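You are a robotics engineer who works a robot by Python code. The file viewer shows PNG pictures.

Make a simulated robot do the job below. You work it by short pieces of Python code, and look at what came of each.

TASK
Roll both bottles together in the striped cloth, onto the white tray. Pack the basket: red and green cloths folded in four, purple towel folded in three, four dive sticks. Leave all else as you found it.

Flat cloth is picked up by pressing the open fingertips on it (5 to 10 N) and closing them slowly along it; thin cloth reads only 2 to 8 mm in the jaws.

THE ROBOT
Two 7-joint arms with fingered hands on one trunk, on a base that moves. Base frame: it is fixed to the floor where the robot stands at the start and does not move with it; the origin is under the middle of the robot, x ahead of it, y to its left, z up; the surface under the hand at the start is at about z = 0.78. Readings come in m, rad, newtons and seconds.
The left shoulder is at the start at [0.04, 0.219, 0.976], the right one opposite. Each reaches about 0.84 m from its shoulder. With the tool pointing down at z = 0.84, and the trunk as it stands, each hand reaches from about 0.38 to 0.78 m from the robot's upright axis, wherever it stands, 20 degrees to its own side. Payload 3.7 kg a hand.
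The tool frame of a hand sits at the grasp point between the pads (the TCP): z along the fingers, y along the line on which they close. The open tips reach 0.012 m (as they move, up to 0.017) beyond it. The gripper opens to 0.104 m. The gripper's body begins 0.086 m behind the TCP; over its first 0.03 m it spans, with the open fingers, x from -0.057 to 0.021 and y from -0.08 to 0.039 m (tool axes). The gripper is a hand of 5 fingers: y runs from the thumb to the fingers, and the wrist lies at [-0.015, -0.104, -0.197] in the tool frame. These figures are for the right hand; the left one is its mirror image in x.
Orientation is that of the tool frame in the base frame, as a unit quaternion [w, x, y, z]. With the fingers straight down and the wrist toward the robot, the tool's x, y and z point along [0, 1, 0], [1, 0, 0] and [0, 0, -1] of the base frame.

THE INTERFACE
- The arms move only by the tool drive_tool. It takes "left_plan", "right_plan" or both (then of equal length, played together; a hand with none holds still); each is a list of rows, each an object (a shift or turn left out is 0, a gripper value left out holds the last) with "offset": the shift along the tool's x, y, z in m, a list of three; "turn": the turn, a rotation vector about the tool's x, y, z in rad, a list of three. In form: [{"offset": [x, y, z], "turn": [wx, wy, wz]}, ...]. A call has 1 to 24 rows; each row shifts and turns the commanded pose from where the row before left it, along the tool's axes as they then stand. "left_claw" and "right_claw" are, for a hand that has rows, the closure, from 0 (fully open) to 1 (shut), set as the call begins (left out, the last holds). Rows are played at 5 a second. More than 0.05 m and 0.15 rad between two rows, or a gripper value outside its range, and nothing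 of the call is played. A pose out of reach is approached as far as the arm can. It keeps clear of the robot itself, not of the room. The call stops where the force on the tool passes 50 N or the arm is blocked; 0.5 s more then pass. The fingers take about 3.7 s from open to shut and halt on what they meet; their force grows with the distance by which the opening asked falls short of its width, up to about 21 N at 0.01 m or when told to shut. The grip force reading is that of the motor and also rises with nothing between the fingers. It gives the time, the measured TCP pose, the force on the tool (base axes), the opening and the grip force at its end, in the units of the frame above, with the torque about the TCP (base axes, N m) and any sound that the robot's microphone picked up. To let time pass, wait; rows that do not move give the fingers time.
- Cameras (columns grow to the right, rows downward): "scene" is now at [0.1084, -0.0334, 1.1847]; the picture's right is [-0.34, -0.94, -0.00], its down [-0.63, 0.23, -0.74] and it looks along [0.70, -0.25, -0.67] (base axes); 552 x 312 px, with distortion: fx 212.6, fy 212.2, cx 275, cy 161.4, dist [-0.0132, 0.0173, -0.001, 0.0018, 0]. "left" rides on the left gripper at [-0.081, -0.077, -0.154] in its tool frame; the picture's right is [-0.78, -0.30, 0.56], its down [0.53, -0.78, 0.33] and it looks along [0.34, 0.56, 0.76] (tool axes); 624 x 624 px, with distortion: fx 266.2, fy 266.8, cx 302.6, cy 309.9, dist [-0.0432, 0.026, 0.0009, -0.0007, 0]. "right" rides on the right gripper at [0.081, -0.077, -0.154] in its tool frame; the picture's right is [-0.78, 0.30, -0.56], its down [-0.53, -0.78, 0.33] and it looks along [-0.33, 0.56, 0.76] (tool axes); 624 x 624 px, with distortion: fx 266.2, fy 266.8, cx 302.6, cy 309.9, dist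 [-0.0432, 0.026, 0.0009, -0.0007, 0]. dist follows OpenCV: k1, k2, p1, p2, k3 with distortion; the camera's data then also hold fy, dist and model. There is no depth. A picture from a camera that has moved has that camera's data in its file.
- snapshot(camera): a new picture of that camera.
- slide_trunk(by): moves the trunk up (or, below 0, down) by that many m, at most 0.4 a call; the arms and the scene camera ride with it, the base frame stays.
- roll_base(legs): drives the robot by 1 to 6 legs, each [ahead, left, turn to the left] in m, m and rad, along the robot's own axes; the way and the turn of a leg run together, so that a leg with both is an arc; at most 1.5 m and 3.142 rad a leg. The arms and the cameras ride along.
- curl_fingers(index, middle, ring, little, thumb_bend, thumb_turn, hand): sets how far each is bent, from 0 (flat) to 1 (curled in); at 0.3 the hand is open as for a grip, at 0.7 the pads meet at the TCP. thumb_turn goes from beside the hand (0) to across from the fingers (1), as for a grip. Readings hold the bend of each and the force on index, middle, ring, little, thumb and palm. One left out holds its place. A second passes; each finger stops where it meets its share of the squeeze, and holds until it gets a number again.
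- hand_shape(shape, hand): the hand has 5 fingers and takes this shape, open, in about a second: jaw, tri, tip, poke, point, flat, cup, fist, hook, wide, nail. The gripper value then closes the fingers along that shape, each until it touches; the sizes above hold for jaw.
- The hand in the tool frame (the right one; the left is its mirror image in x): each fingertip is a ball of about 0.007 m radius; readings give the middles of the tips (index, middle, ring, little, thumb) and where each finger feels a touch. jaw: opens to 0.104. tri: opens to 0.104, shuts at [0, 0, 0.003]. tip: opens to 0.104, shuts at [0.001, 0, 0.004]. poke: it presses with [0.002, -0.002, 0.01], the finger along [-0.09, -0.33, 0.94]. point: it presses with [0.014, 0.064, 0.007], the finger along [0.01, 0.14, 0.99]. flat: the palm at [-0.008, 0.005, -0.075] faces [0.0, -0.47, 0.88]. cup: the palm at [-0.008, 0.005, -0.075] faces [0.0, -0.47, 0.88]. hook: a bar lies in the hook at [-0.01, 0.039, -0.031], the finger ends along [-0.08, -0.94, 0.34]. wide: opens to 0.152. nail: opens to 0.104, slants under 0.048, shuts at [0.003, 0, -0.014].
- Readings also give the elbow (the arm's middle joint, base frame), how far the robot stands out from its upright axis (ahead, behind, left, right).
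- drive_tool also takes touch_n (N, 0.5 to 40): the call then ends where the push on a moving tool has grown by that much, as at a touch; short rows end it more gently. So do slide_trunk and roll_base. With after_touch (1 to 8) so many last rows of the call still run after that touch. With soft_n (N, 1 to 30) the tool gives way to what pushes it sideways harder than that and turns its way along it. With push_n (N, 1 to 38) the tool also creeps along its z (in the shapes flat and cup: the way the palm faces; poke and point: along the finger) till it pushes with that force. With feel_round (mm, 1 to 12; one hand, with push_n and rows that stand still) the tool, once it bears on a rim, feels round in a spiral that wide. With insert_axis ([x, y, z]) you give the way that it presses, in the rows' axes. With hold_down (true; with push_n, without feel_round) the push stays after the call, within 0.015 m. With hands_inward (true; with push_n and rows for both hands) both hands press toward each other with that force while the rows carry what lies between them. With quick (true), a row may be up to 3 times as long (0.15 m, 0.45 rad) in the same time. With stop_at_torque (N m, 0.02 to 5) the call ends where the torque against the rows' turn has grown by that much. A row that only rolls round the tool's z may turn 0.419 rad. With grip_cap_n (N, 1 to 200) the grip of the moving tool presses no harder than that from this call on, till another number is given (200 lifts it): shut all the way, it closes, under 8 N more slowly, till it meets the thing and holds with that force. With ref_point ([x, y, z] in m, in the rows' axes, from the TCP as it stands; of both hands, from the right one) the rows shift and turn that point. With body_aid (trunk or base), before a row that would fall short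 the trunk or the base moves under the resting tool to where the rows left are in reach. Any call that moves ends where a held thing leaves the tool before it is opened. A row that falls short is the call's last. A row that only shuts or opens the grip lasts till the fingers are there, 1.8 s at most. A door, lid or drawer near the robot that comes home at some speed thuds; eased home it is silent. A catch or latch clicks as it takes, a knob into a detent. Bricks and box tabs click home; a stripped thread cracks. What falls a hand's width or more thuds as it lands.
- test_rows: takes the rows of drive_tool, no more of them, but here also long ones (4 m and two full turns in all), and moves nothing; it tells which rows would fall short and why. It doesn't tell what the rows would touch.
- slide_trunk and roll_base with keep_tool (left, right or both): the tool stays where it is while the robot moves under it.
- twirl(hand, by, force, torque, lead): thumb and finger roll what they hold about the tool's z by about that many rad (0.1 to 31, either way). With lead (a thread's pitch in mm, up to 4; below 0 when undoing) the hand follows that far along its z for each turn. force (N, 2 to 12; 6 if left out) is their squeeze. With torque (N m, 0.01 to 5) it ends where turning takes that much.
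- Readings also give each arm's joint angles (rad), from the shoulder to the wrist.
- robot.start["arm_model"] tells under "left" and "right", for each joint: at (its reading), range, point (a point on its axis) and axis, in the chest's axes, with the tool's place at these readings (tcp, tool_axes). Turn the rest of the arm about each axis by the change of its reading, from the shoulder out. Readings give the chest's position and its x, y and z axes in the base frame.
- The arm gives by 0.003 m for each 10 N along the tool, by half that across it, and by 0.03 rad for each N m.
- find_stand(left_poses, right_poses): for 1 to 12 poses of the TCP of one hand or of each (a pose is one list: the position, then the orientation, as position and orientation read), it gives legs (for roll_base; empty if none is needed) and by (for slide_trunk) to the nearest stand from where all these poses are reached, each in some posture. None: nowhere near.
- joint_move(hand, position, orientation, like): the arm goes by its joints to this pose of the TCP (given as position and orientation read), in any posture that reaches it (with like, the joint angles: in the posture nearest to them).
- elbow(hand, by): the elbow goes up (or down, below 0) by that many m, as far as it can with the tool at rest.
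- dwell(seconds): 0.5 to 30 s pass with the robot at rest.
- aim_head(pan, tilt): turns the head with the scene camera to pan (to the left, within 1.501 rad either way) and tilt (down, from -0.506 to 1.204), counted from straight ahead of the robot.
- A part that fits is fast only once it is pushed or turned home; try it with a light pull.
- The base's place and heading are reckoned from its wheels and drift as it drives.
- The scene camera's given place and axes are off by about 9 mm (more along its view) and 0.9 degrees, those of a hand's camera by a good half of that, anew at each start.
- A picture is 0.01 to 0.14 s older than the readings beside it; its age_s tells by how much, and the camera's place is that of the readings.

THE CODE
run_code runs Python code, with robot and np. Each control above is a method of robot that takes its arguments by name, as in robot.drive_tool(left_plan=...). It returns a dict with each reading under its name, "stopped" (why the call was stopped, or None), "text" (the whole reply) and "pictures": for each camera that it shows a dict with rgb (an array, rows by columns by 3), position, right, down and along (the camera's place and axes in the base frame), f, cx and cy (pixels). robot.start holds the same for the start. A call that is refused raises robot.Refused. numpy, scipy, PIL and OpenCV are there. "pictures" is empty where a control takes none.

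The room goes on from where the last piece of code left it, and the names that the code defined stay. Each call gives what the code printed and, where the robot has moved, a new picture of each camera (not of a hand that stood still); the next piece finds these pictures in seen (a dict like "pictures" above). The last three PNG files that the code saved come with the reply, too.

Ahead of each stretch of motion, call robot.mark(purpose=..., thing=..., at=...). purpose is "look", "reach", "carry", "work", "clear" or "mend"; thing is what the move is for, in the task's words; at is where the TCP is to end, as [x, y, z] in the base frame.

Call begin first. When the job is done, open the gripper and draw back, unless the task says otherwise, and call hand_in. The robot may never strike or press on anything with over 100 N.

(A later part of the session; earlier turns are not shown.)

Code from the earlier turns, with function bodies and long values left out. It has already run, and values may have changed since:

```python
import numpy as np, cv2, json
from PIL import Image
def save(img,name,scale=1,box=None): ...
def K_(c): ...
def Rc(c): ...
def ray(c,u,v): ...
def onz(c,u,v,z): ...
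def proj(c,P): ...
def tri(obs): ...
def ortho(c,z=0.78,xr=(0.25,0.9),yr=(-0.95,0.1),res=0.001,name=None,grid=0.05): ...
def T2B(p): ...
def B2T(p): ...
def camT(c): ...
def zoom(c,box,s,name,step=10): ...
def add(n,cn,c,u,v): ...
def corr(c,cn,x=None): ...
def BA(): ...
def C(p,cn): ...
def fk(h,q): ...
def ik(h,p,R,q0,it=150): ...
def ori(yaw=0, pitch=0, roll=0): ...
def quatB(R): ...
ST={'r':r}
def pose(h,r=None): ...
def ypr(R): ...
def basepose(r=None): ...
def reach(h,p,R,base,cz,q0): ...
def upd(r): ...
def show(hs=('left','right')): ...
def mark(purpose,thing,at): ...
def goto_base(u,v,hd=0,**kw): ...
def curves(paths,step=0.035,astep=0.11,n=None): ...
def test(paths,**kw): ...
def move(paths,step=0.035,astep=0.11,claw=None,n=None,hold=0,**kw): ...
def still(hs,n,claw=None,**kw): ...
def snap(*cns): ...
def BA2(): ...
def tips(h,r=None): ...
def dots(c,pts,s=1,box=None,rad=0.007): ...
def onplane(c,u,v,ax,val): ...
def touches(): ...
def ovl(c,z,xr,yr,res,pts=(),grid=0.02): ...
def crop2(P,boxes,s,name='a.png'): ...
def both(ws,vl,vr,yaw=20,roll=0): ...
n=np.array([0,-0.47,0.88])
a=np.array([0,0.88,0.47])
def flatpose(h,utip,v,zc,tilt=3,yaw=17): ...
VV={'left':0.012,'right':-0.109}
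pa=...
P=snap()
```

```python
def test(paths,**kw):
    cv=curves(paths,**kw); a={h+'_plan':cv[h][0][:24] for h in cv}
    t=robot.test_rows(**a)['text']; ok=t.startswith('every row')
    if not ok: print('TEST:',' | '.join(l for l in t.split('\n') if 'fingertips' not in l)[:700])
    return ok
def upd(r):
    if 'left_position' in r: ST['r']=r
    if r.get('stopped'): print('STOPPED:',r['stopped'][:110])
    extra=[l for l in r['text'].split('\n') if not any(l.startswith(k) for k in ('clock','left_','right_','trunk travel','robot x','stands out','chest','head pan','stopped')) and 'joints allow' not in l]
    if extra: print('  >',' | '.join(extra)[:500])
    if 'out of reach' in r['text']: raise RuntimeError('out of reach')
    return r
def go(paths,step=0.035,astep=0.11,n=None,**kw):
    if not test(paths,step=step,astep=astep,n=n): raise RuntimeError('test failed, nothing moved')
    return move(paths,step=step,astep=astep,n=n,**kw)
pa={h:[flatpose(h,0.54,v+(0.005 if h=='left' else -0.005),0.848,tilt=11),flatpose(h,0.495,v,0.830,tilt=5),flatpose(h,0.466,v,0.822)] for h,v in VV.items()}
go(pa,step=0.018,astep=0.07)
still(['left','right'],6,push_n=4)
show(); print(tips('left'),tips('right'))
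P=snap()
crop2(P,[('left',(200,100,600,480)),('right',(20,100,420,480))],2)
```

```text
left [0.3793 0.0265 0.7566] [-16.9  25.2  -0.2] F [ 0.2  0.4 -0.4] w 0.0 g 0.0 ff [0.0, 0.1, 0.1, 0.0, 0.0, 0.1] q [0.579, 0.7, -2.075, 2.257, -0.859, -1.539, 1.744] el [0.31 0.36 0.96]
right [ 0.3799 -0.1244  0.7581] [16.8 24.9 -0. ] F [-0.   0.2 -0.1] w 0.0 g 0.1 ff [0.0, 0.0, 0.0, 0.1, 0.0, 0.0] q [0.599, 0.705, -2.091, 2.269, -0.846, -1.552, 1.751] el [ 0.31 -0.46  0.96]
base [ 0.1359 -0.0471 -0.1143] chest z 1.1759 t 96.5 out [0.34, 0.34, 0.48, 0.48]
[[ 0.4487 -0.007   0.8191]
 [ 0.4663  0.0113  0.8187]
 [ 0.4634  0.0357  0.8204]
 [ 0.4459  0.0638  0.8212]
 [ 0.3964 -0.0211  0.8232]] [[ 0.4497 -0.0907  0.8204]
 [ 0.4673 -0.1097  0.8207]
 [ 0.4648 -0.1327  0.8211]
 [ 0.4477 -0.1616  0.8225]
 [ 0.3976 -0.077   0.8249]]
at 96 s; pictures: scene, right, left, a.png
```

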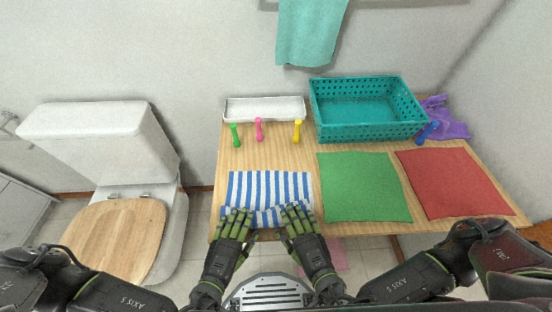

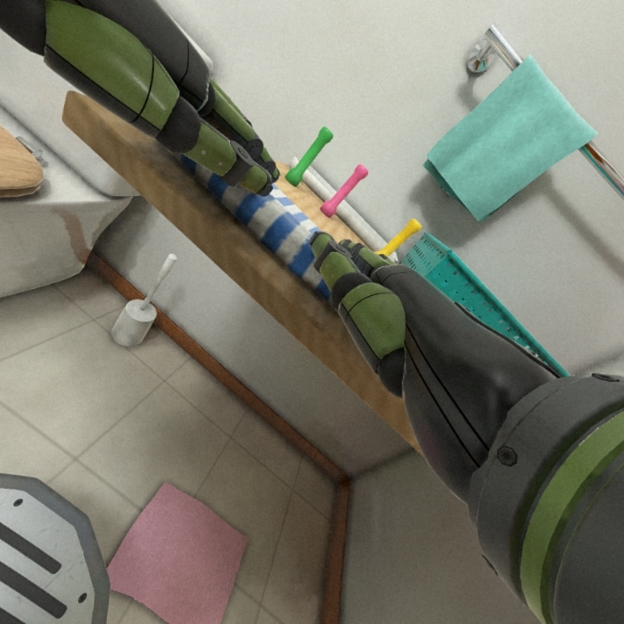

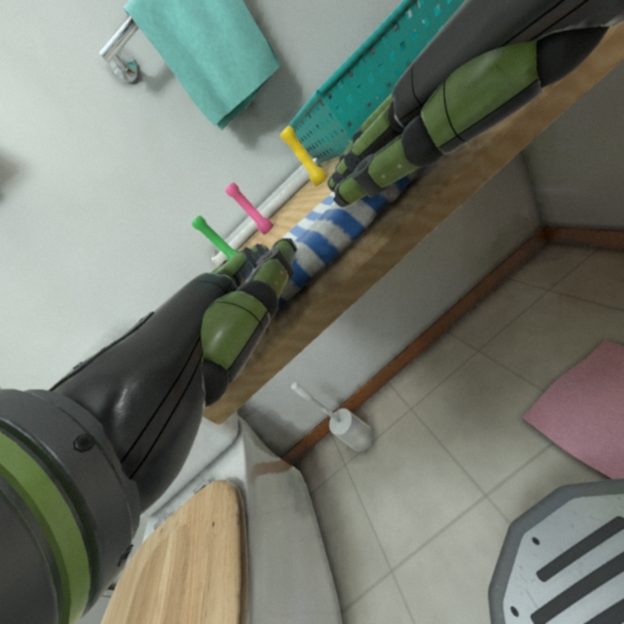

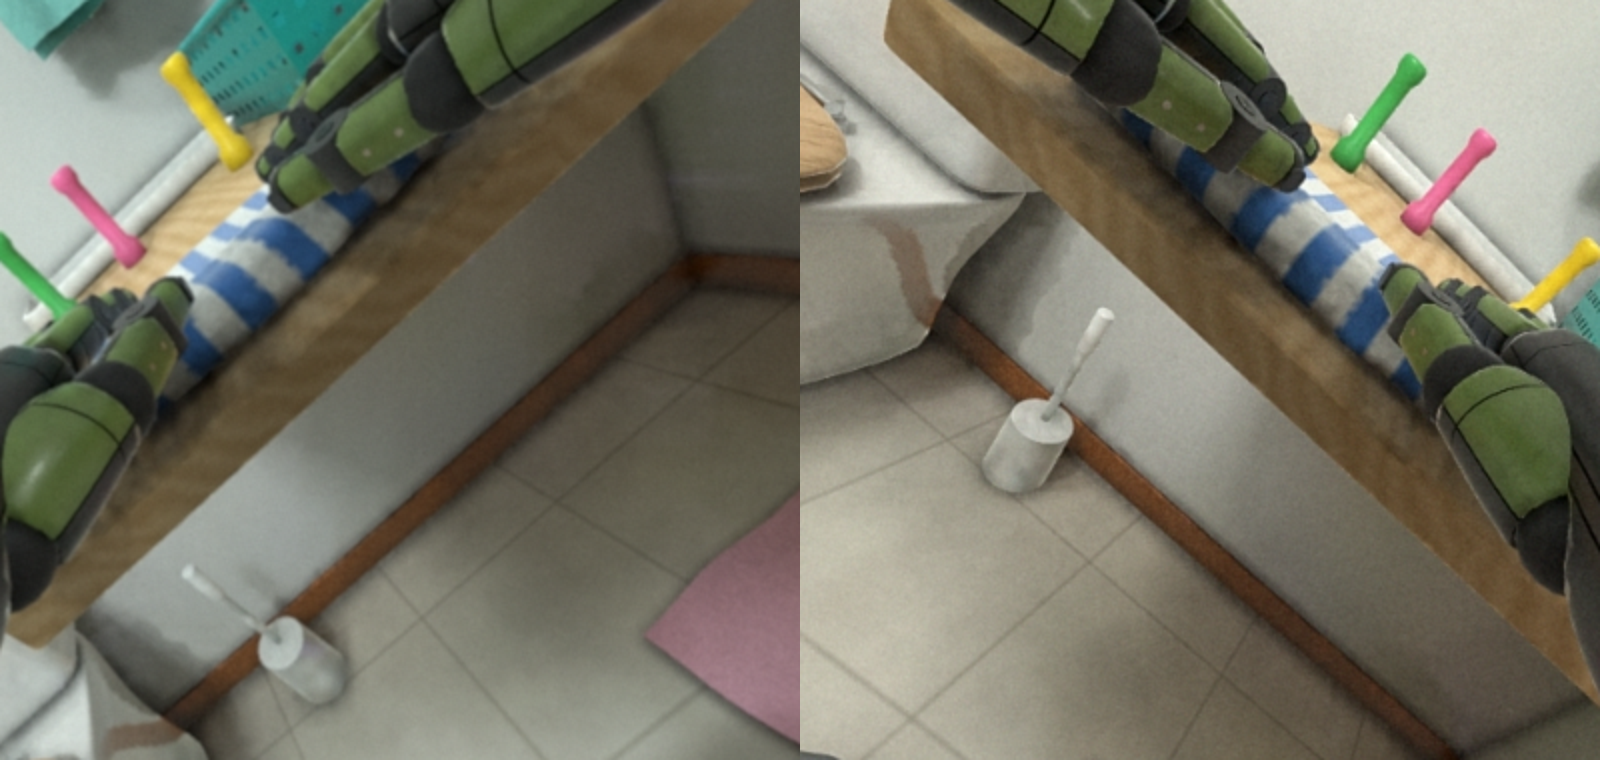

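```python
mark('work','roll the bottles in the striped cloth',[0.47,-0.124,0.756])
def rel(d,hs=('left','right')): return {h:[pose(h)[0]+np.array(x) for x in np.atleast_2d(d)] for h in hs}
go(rel([0.004,0,-0.002]),n=1,hold=4,push_n=4)
show()
if min(ST['r'][h+'_wrist_force'][2] for h in ('left','right'))>2:
    go(rel([[0.04,0,0.005],[0.08,0,0.005]]),step=0.008,push_n=4)
    show(); print(tips('left')[1],tips('right')[1])
P=snap()
crop2(P,[('left',(200,100,600,480)),('right',(20,100,420,480))],2)
crop2(P,[('scene',(200,140,330,250))],8,'b.png')
```

```text
left [0.3832 0.0272 0.7469] [-16.9  25.3  -0.1] F [ 0.1 -0.4  0.7] w 0.0 g 0.1 ff [0.0, 0.0, 0.0, 0.0, 0.0, 0.1] q [0.576, 0.698, -2.068, 2.218, -0.86, -1.513, 1.766] el [0.31 0.36 0.96]
right [ 0.3831 -0.1247  0.7487] [16.8 24.9 -0. ] F [-0.4  0.   0.3] w 0.0 g 0.1 ff [0.0, 0.1, 0.0, 0.0, 0.1, 0.1] q [0.593, 0.702, -2.086, 2.232, -0.848, -1.529, 1.773] el [ 0.31 -0.46  0.96]
base [ 0.1359 -0.0471 -0.1143] chest z 1.176 t 97.8 out [0.35, 0.34, 0.48, 0.48]
at 98 s; pictures: scene, right, left, a.png, b.png
```

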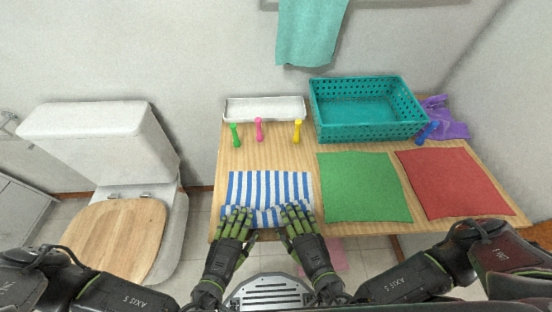

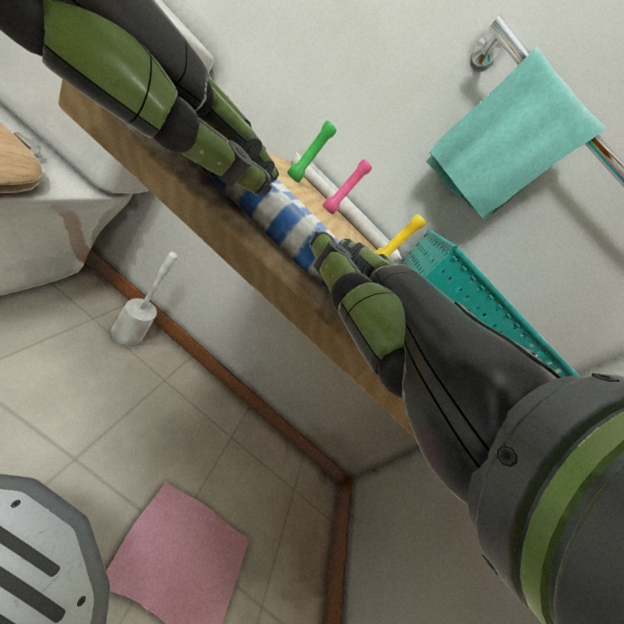

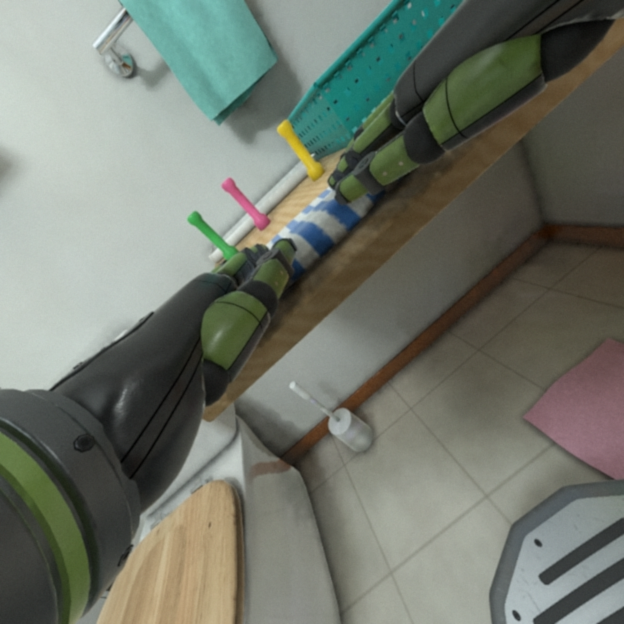

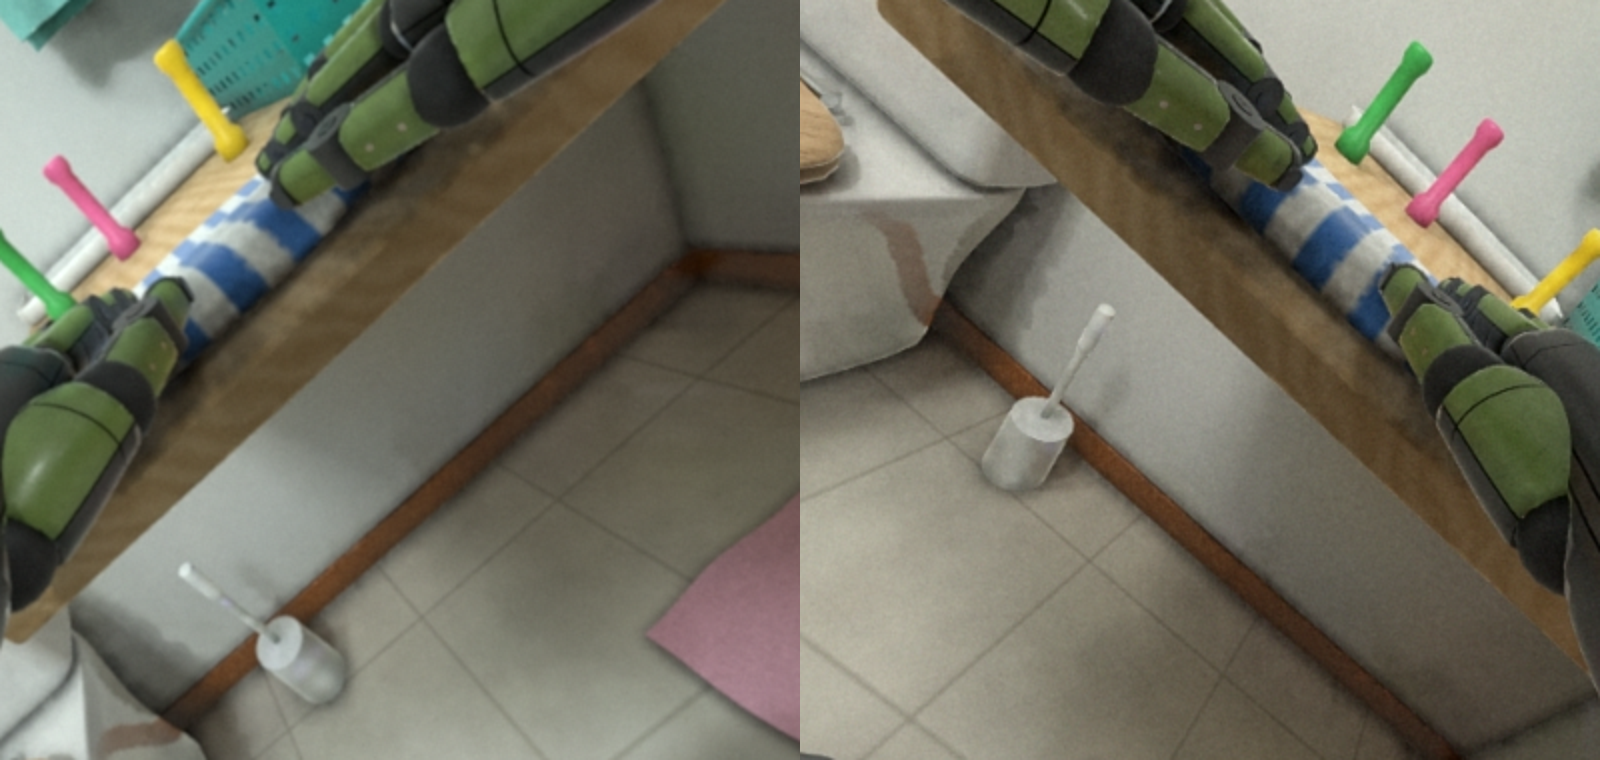

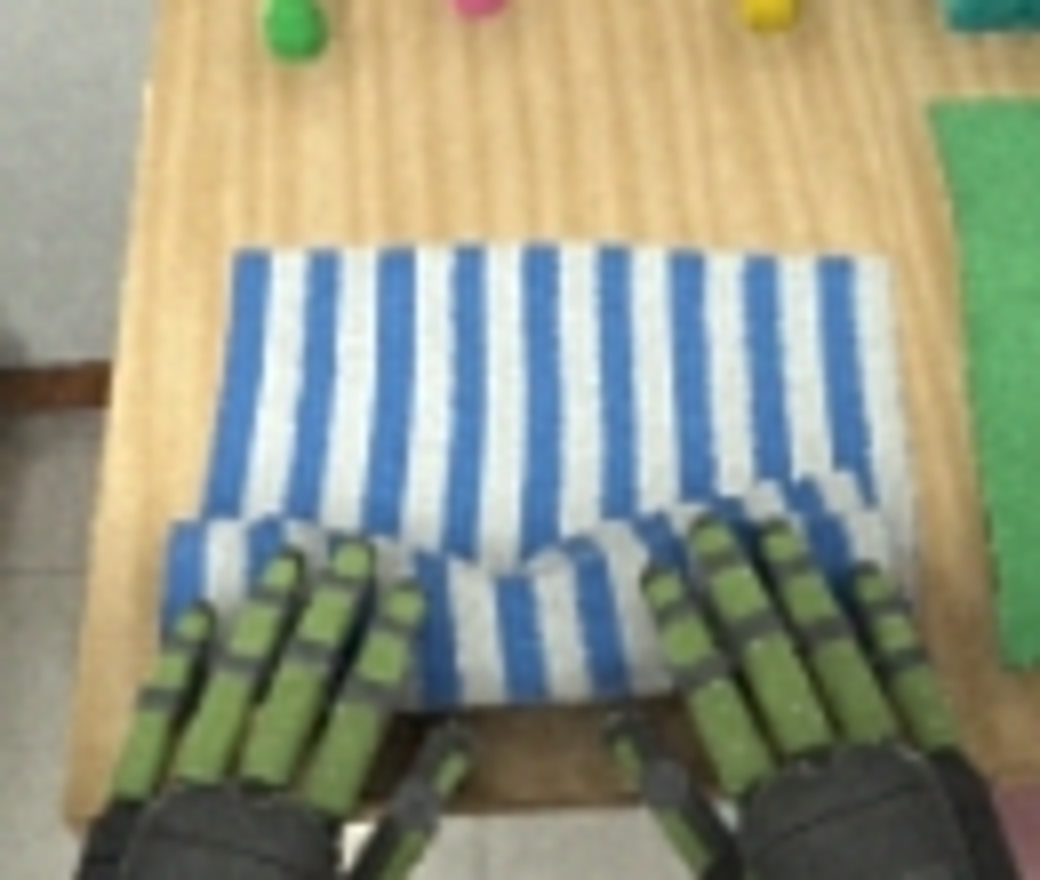

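```python
still(['left','right'],4,push_n=5)
show()
if min(ST['r'][h+'_wrist_force'][2] for h in ('left','right'))>2:
    go(rel([[0.04,0,0.005],[0.08,0,0.005]]),step=0.008,push_n=5)
    show(); print(tips('left')[1],tips('right')[1])
P=snap()
crop2(P,[('left',(200,100,600,480)),('right',(20,100,420,480))],2)
crop2(P,[('scene',(200,140,330,250))],8,'b.png')
```

```text
left [0.3831 0.0271 0.7449] [-16.8  25.8  -0.1] F [1.3 0.3 3.6] w 0.0959 g 0.0 ff [0.0, 0.0, 0.0, 0.1, 0.0, 0.1] q [0.569, 0.696, -2.068, 2.204, -0.874, -1.511, 1.775] el [0.3  0.36 0.96]
right [ 0.3829 -0.1244  0.7461] [16.8 25.6 -0. ] F [-0.3  0.1  4.5] w 0.0 g 0.1 ff [0.0, 0.1, 0.1, 0.1, 0.1, 0.0] q [0.585, 0.698, -2.087, 2.213, -0.869, -1.527, 1.784] el [ 0.31 -0.46  0.96]
base [ 0.1359 -0.0471 -0.1143] chest z 1.176 t 99.1 out [0.35, 0.34, 0.48, 0.48]
left [0.4615 0.0266 0.7407] [-17.   25.8  -0.1] F [-1.5  0.1  5.3] w 0.0 g 0.1 ff [0.0, 0.0, 0.1, 0.0, 0.0, 0.0] q [0.688, 0.716, -1.939, 2.115, -0.7, -1.312, 1.785] el [0.33 0.37 0.98]
right [ 0.4617 -0.1241  0.7431] [17.  25.8  0.1] F [-1.3  0.3  4.5] w 0.0 g 0.1 ff [0.0, 0.0, 0.0, 0.1, 0.1, 0.0] q [0.705, 0.724, -1.957, 2.128, -0.696, -1.325, 1.796] el [ 0.33 -0.46  0.98]
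base [ 0.1359 -0.0471 -0.1143] chest z 1.1762 t 102.0 out [0.43, 0.34, 0.48, 0.49]
[0.5481 0.0118 0.8044] [ 0.5481 -0.108   0.8063]
at 102 s; pictures: scene, right, left, a.png, b.png
```

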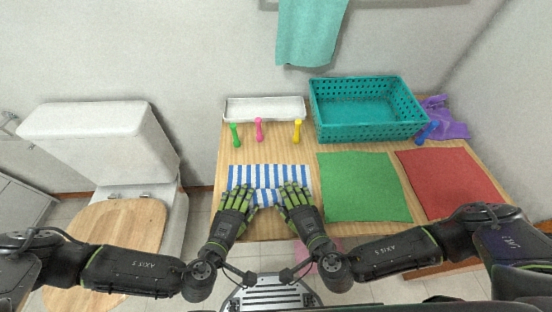

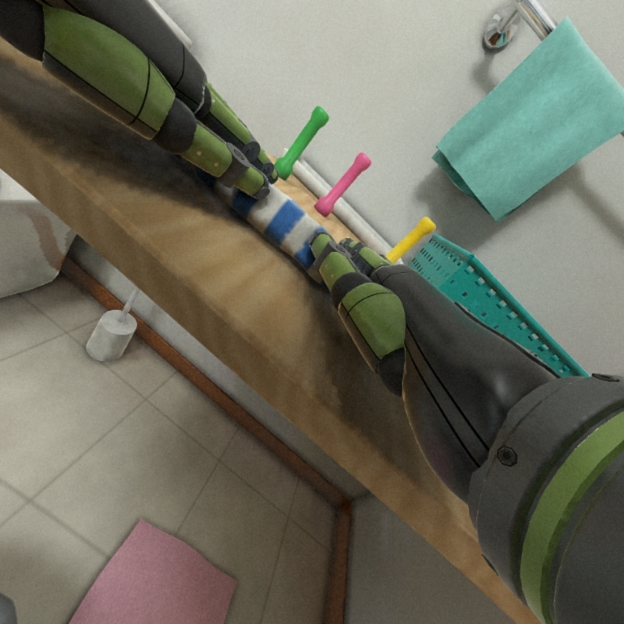

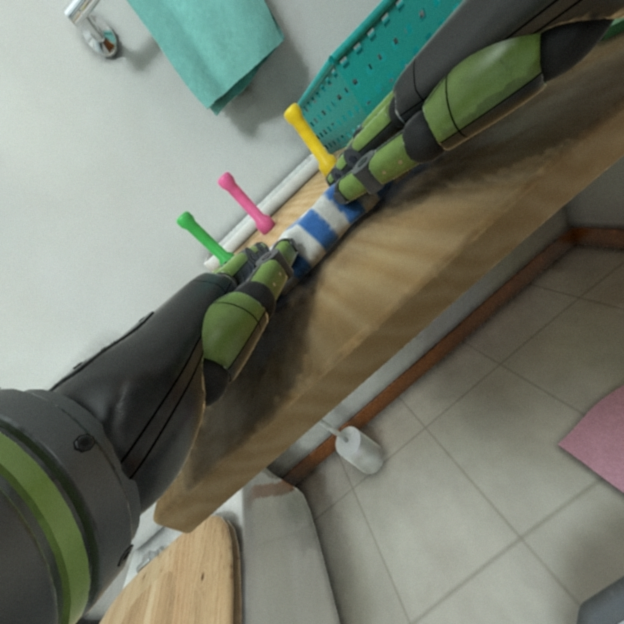

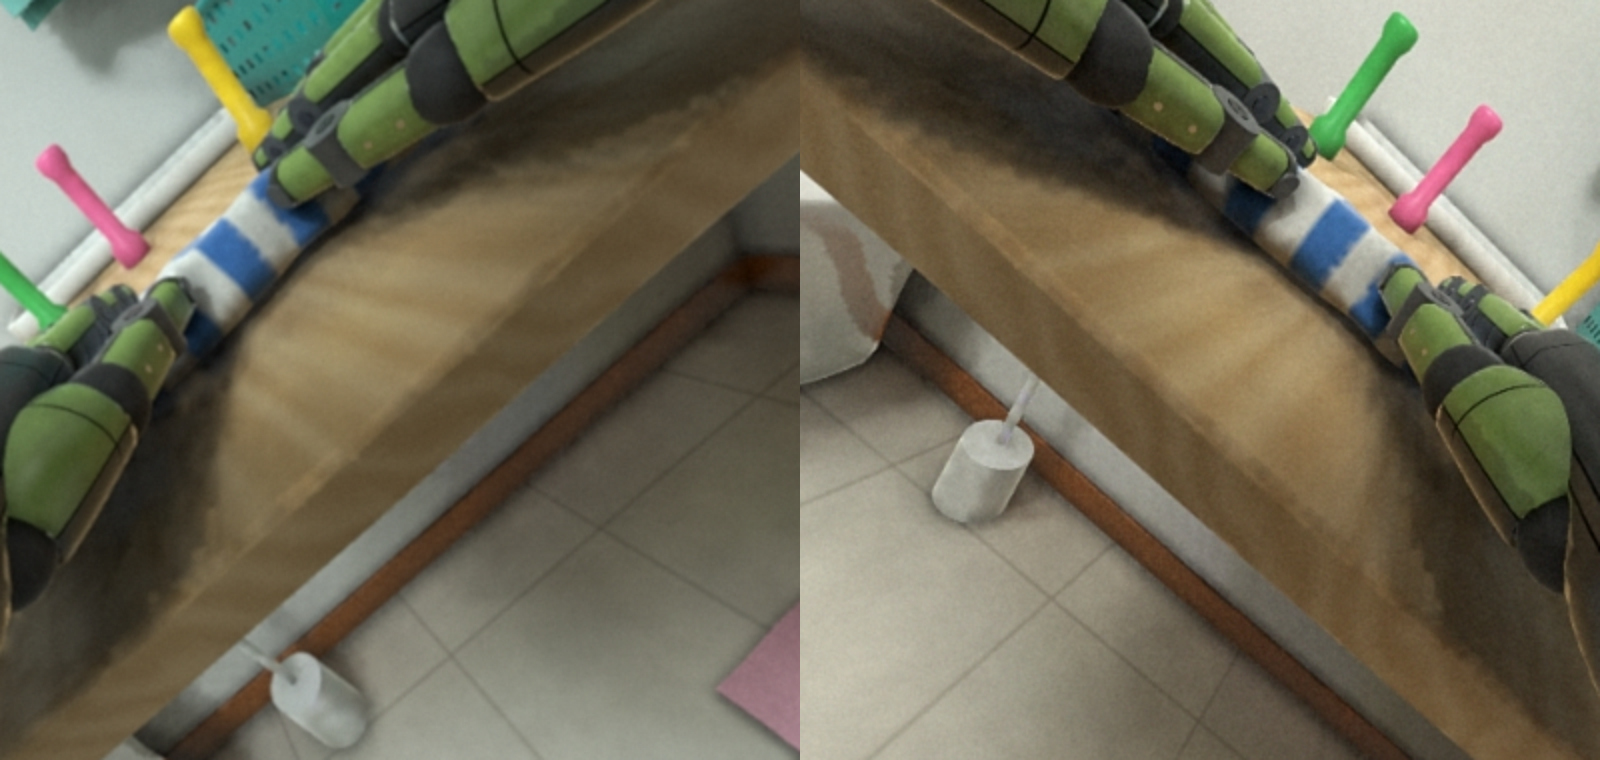

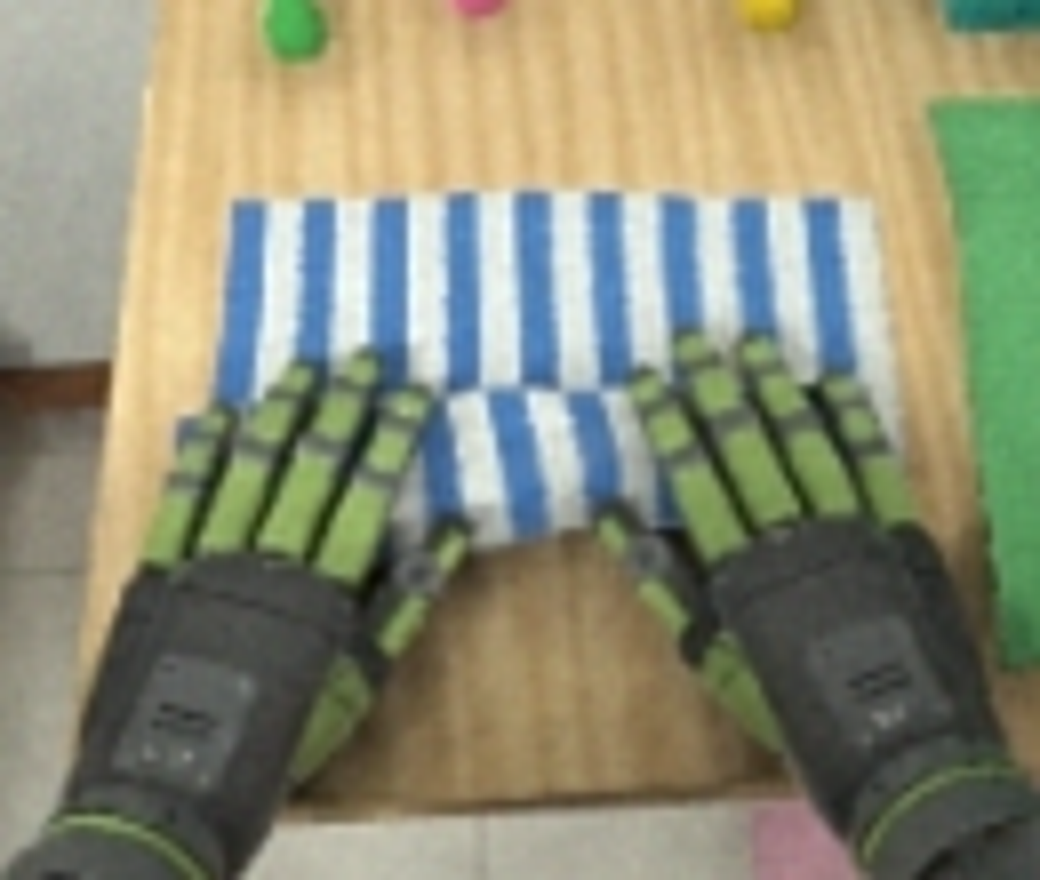

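```python
def avg(cn,k=6):
    cs=[snap(cn)[cn] for _ in range(k)]; c=dict(cs[0]); c['rgb']=np.mean([x['rgb'] for x in cs],0); return c
P['scene']=avg('scene')
ortho(C(P,'scene'),z=0.79,xr=(0.40,0.72),yr=(-0.24,0.14),res=0.0003,grid=0.02,name='a.png')
crop2(P,[('left',(250,170,390,310)),('right',(200,160,340,300))],6,'b.png')
```

```text
at 102 s; pictures: a.png, b.png
```

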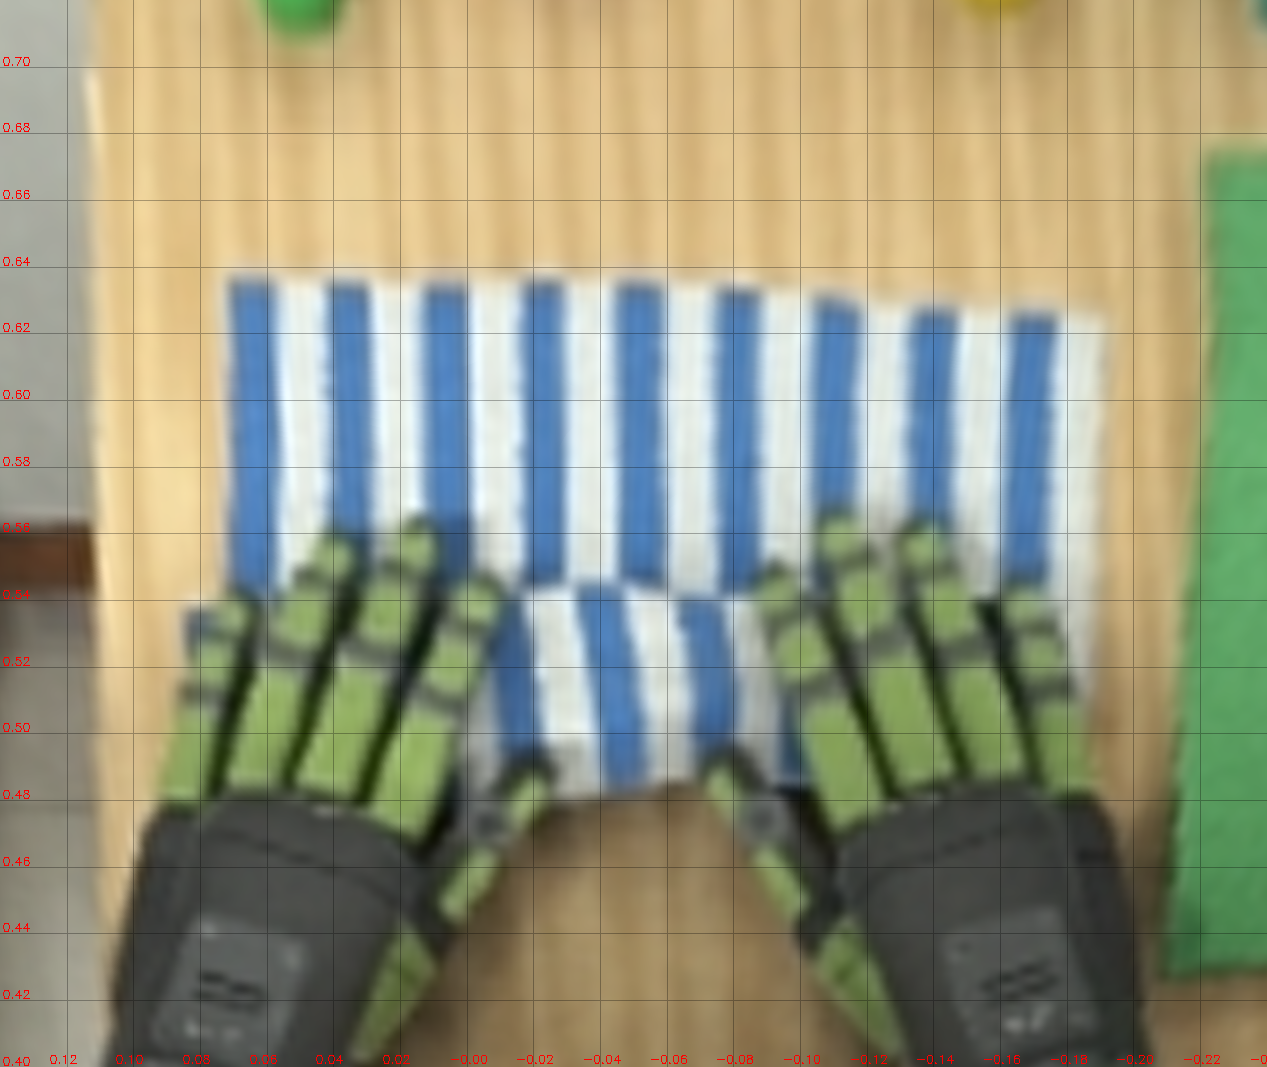

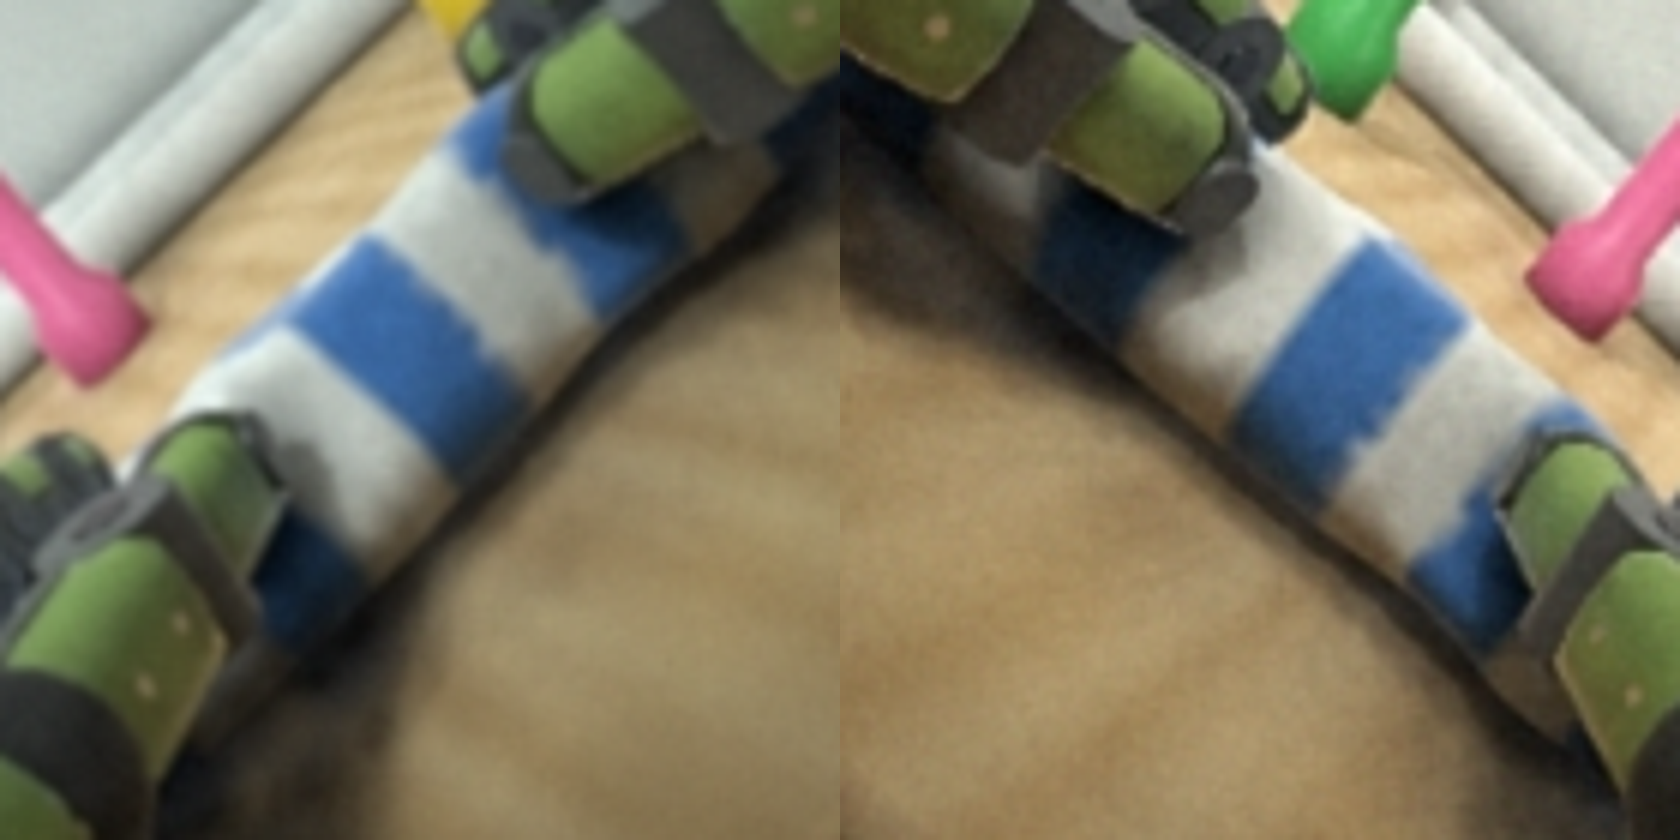

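```python
mark('work','roll the bottles in the striped cloth',[0.53,-0.124,0.745])
go(rel([[0.01,0,0.0012],[0.07,0,0.002]]),step=0.008,push_n=2.5)
show(); print(tips('left')[1],tips('right')[1])
P=snap('left','right'); P['scene']=avg('scene')
ortho(C(P,'scene'),z=0.79,xr=(0.40,0.72),yr=(-0.24,0.14),res=0.0004,grid=0.02,name='a.png')
```

```text
left [0.5332 0.0264 0.7413] [-17.   25.4  -0.1] F [-0.2  0.3  1.5] w 0.0959 g 0.1 ff [0.0, 0.0, 0.1, 0.1, 0.1, 0.1] q [0.782, 0.702, -1.836, 1.995, -0.548, -1.143, 1.766] el [0.35 0.36 0.99]
right [ 0.5329 -0.1244  0.7432] [17.  25.4  0.1] F [-0.9  0.1  2.7] w 0.0 g 0.1 ff [0.0, 0.0, 0.1, 0.0, 0.0, 0.0] q [0.798, 0.714, -1.854, 2.007, -0.548, -1.15, 1.78] el [ 0.35 -0.46  1.  ]
base [ 0.1359 -0.0471 -0.1143] chest z 1.1762 t 104.7 out [0.5, 0.34, 0.48, 0.48]
[0.6202 0.0114 0.8045] [ 0.6196 -0.1082  0.8058]
at 105 s; pictures: scene, right, left, a.png
```

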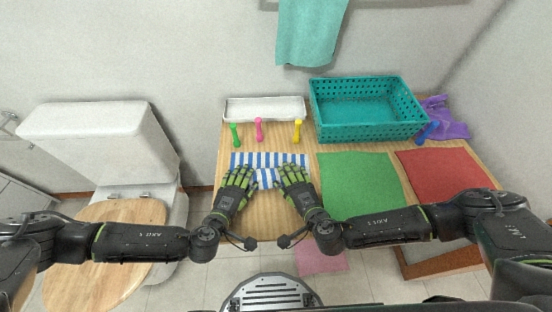

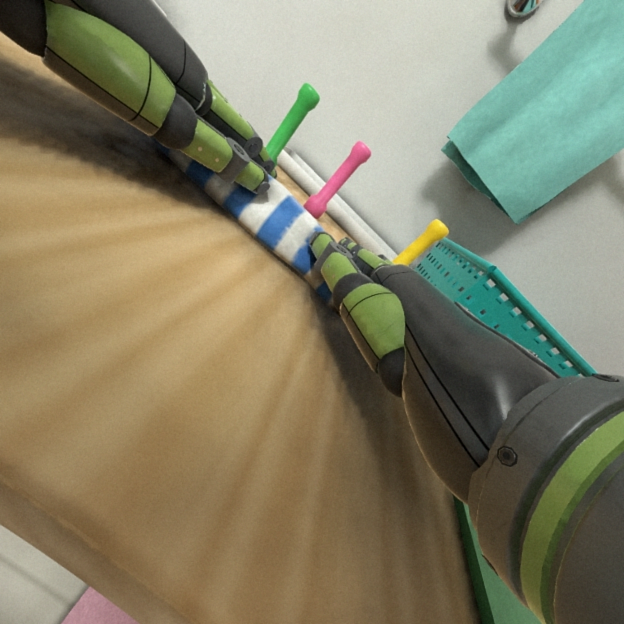

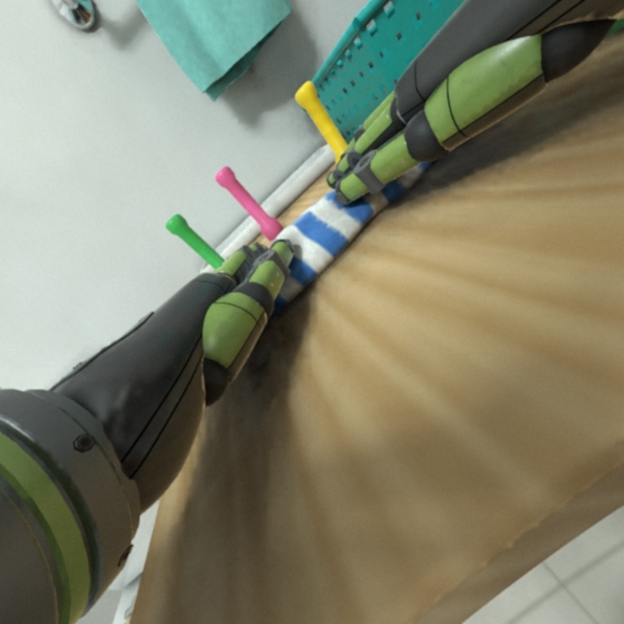

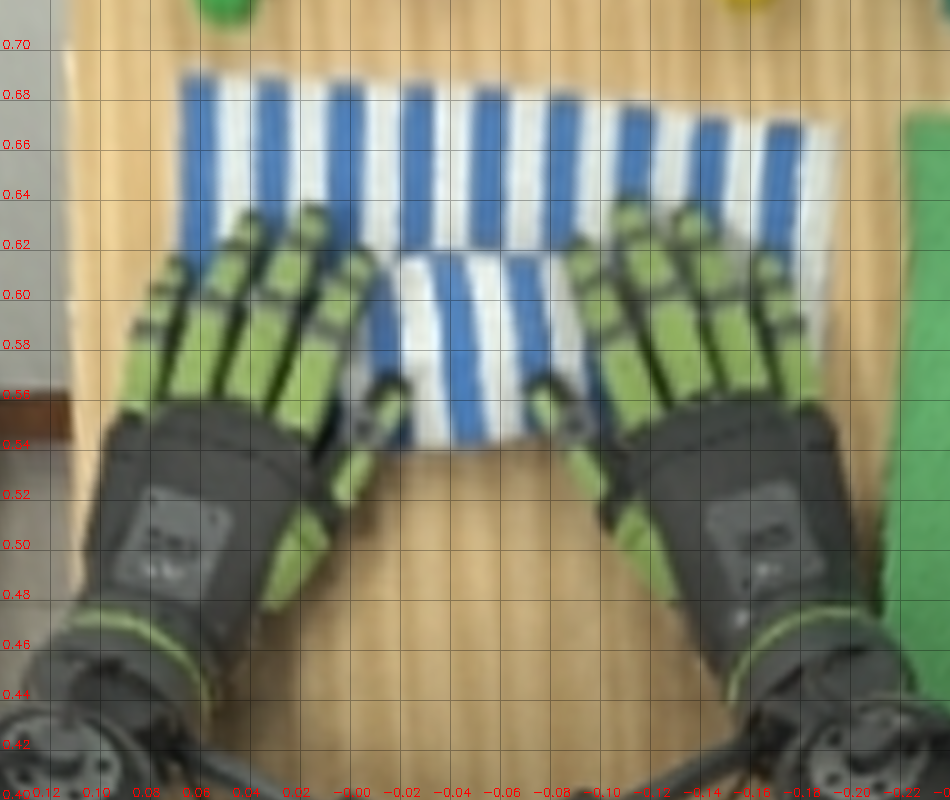

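```python
mark('mend','bottles in the striped cloth',[0.45,-0.124,0.745])
go(rel([[-0.075,0,0.0]]),step=0.01,push_n=3)
show()
P=snap('left','right'); P['scene']=avg('scene')
ortho(C(P,'scene'),z=0.79,xr=(0.40,0.72),yr=(-0.24,0.14),res=0.0004,grid=0.02,name='a.png')
```

```text
left [0.4582 0.0269 0.7429] [-16.9  25.3   0.1] F [0.8 0.7 1. ] w 0.0 g 0.0 ff [0.1, 0.1, 0.0, 0.1, 0.1, 0.1] q [0.63, 0.731, -1.873, 2.133, -0.703, -1.297, 1.733] el [0.32 0.37 0.97]
right [ 0.4581 -0.1243  0.7446] [16.8 25.6  0.2] F [1.5 0.5 4.2] w 0.0 g 0.0 ff [0.0, 0.0, 0.1, 0.0, 0.1, 0.1] q [0.642, 0.742, -1.89, 2.14, -0.712, -1.306, 1.752] el [ 0.32 -0.47  0.98]
base [ 0.1359 -0.0471 -0.1143] chest z 1.1762 t 107.0 out [0.42, 0.34, 0.49, 0.49]
at 107 s; pictures: scene, right, left, a.png
```

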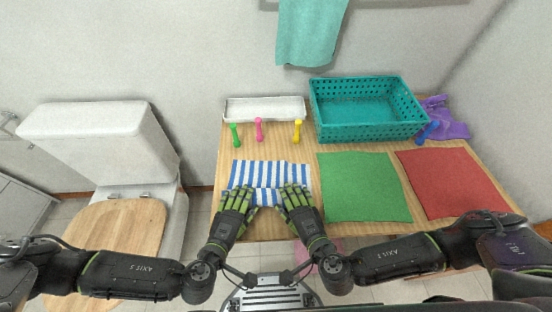

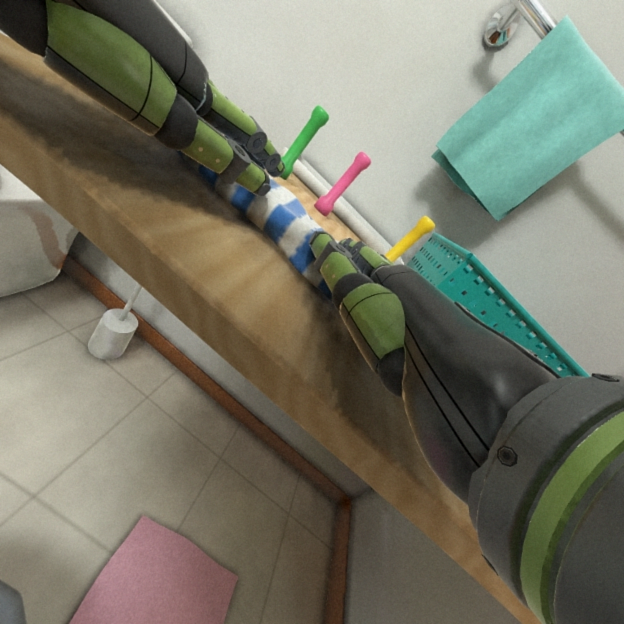

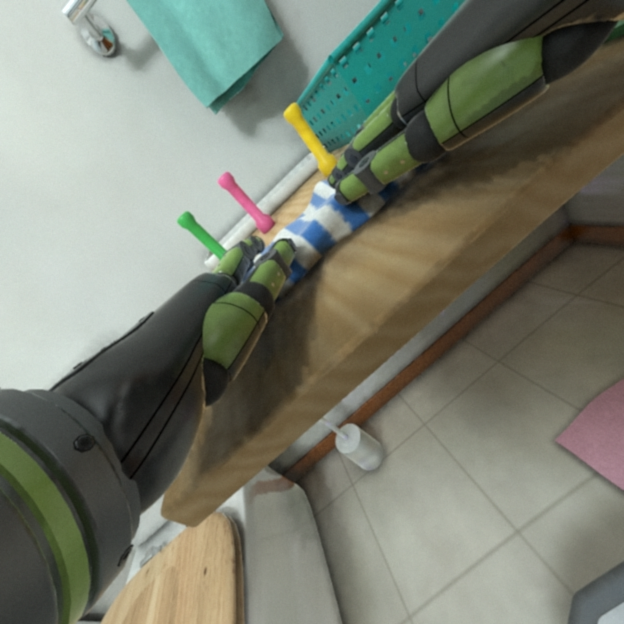

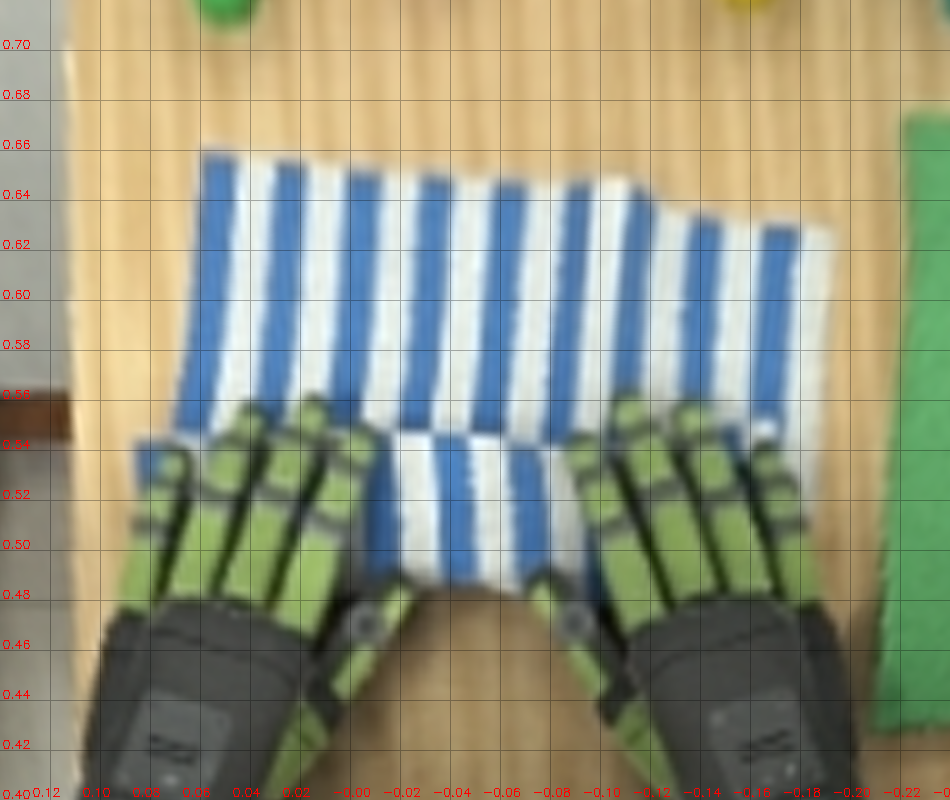

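```python
mark('reach','striped cloth, far edge',[0.55,-0.14,0.85])
go({'left':[[0.465,0.027,0.775],([0.55,0.04,0.85],ori(-17,4,0))],'right':[[0.465,-0.124,0.775],([0.55,-0.14,0.85],ori(17,4,0))]},step=0.02,astep=0.09)
upd(robot.hand_shape(shape='jaw',hand='left')); upd(robot.hand_shape(shape='jaw',hand='right'))
P=snap('left','right'); P['scene']=avg('scene')
Image.fromarray(np.vstack([ovl(C(P,h),0.779,(0.44,0.72),(-0.24,0.14),0.0004) for h in ('left','right')])).save('b.png')
crop2(P,[('left',(200,60,624,520)),('right',(0,60,420,520))],2)
```

```text
at 112 s; pictures: scene, right, left, b.png, a.png
```

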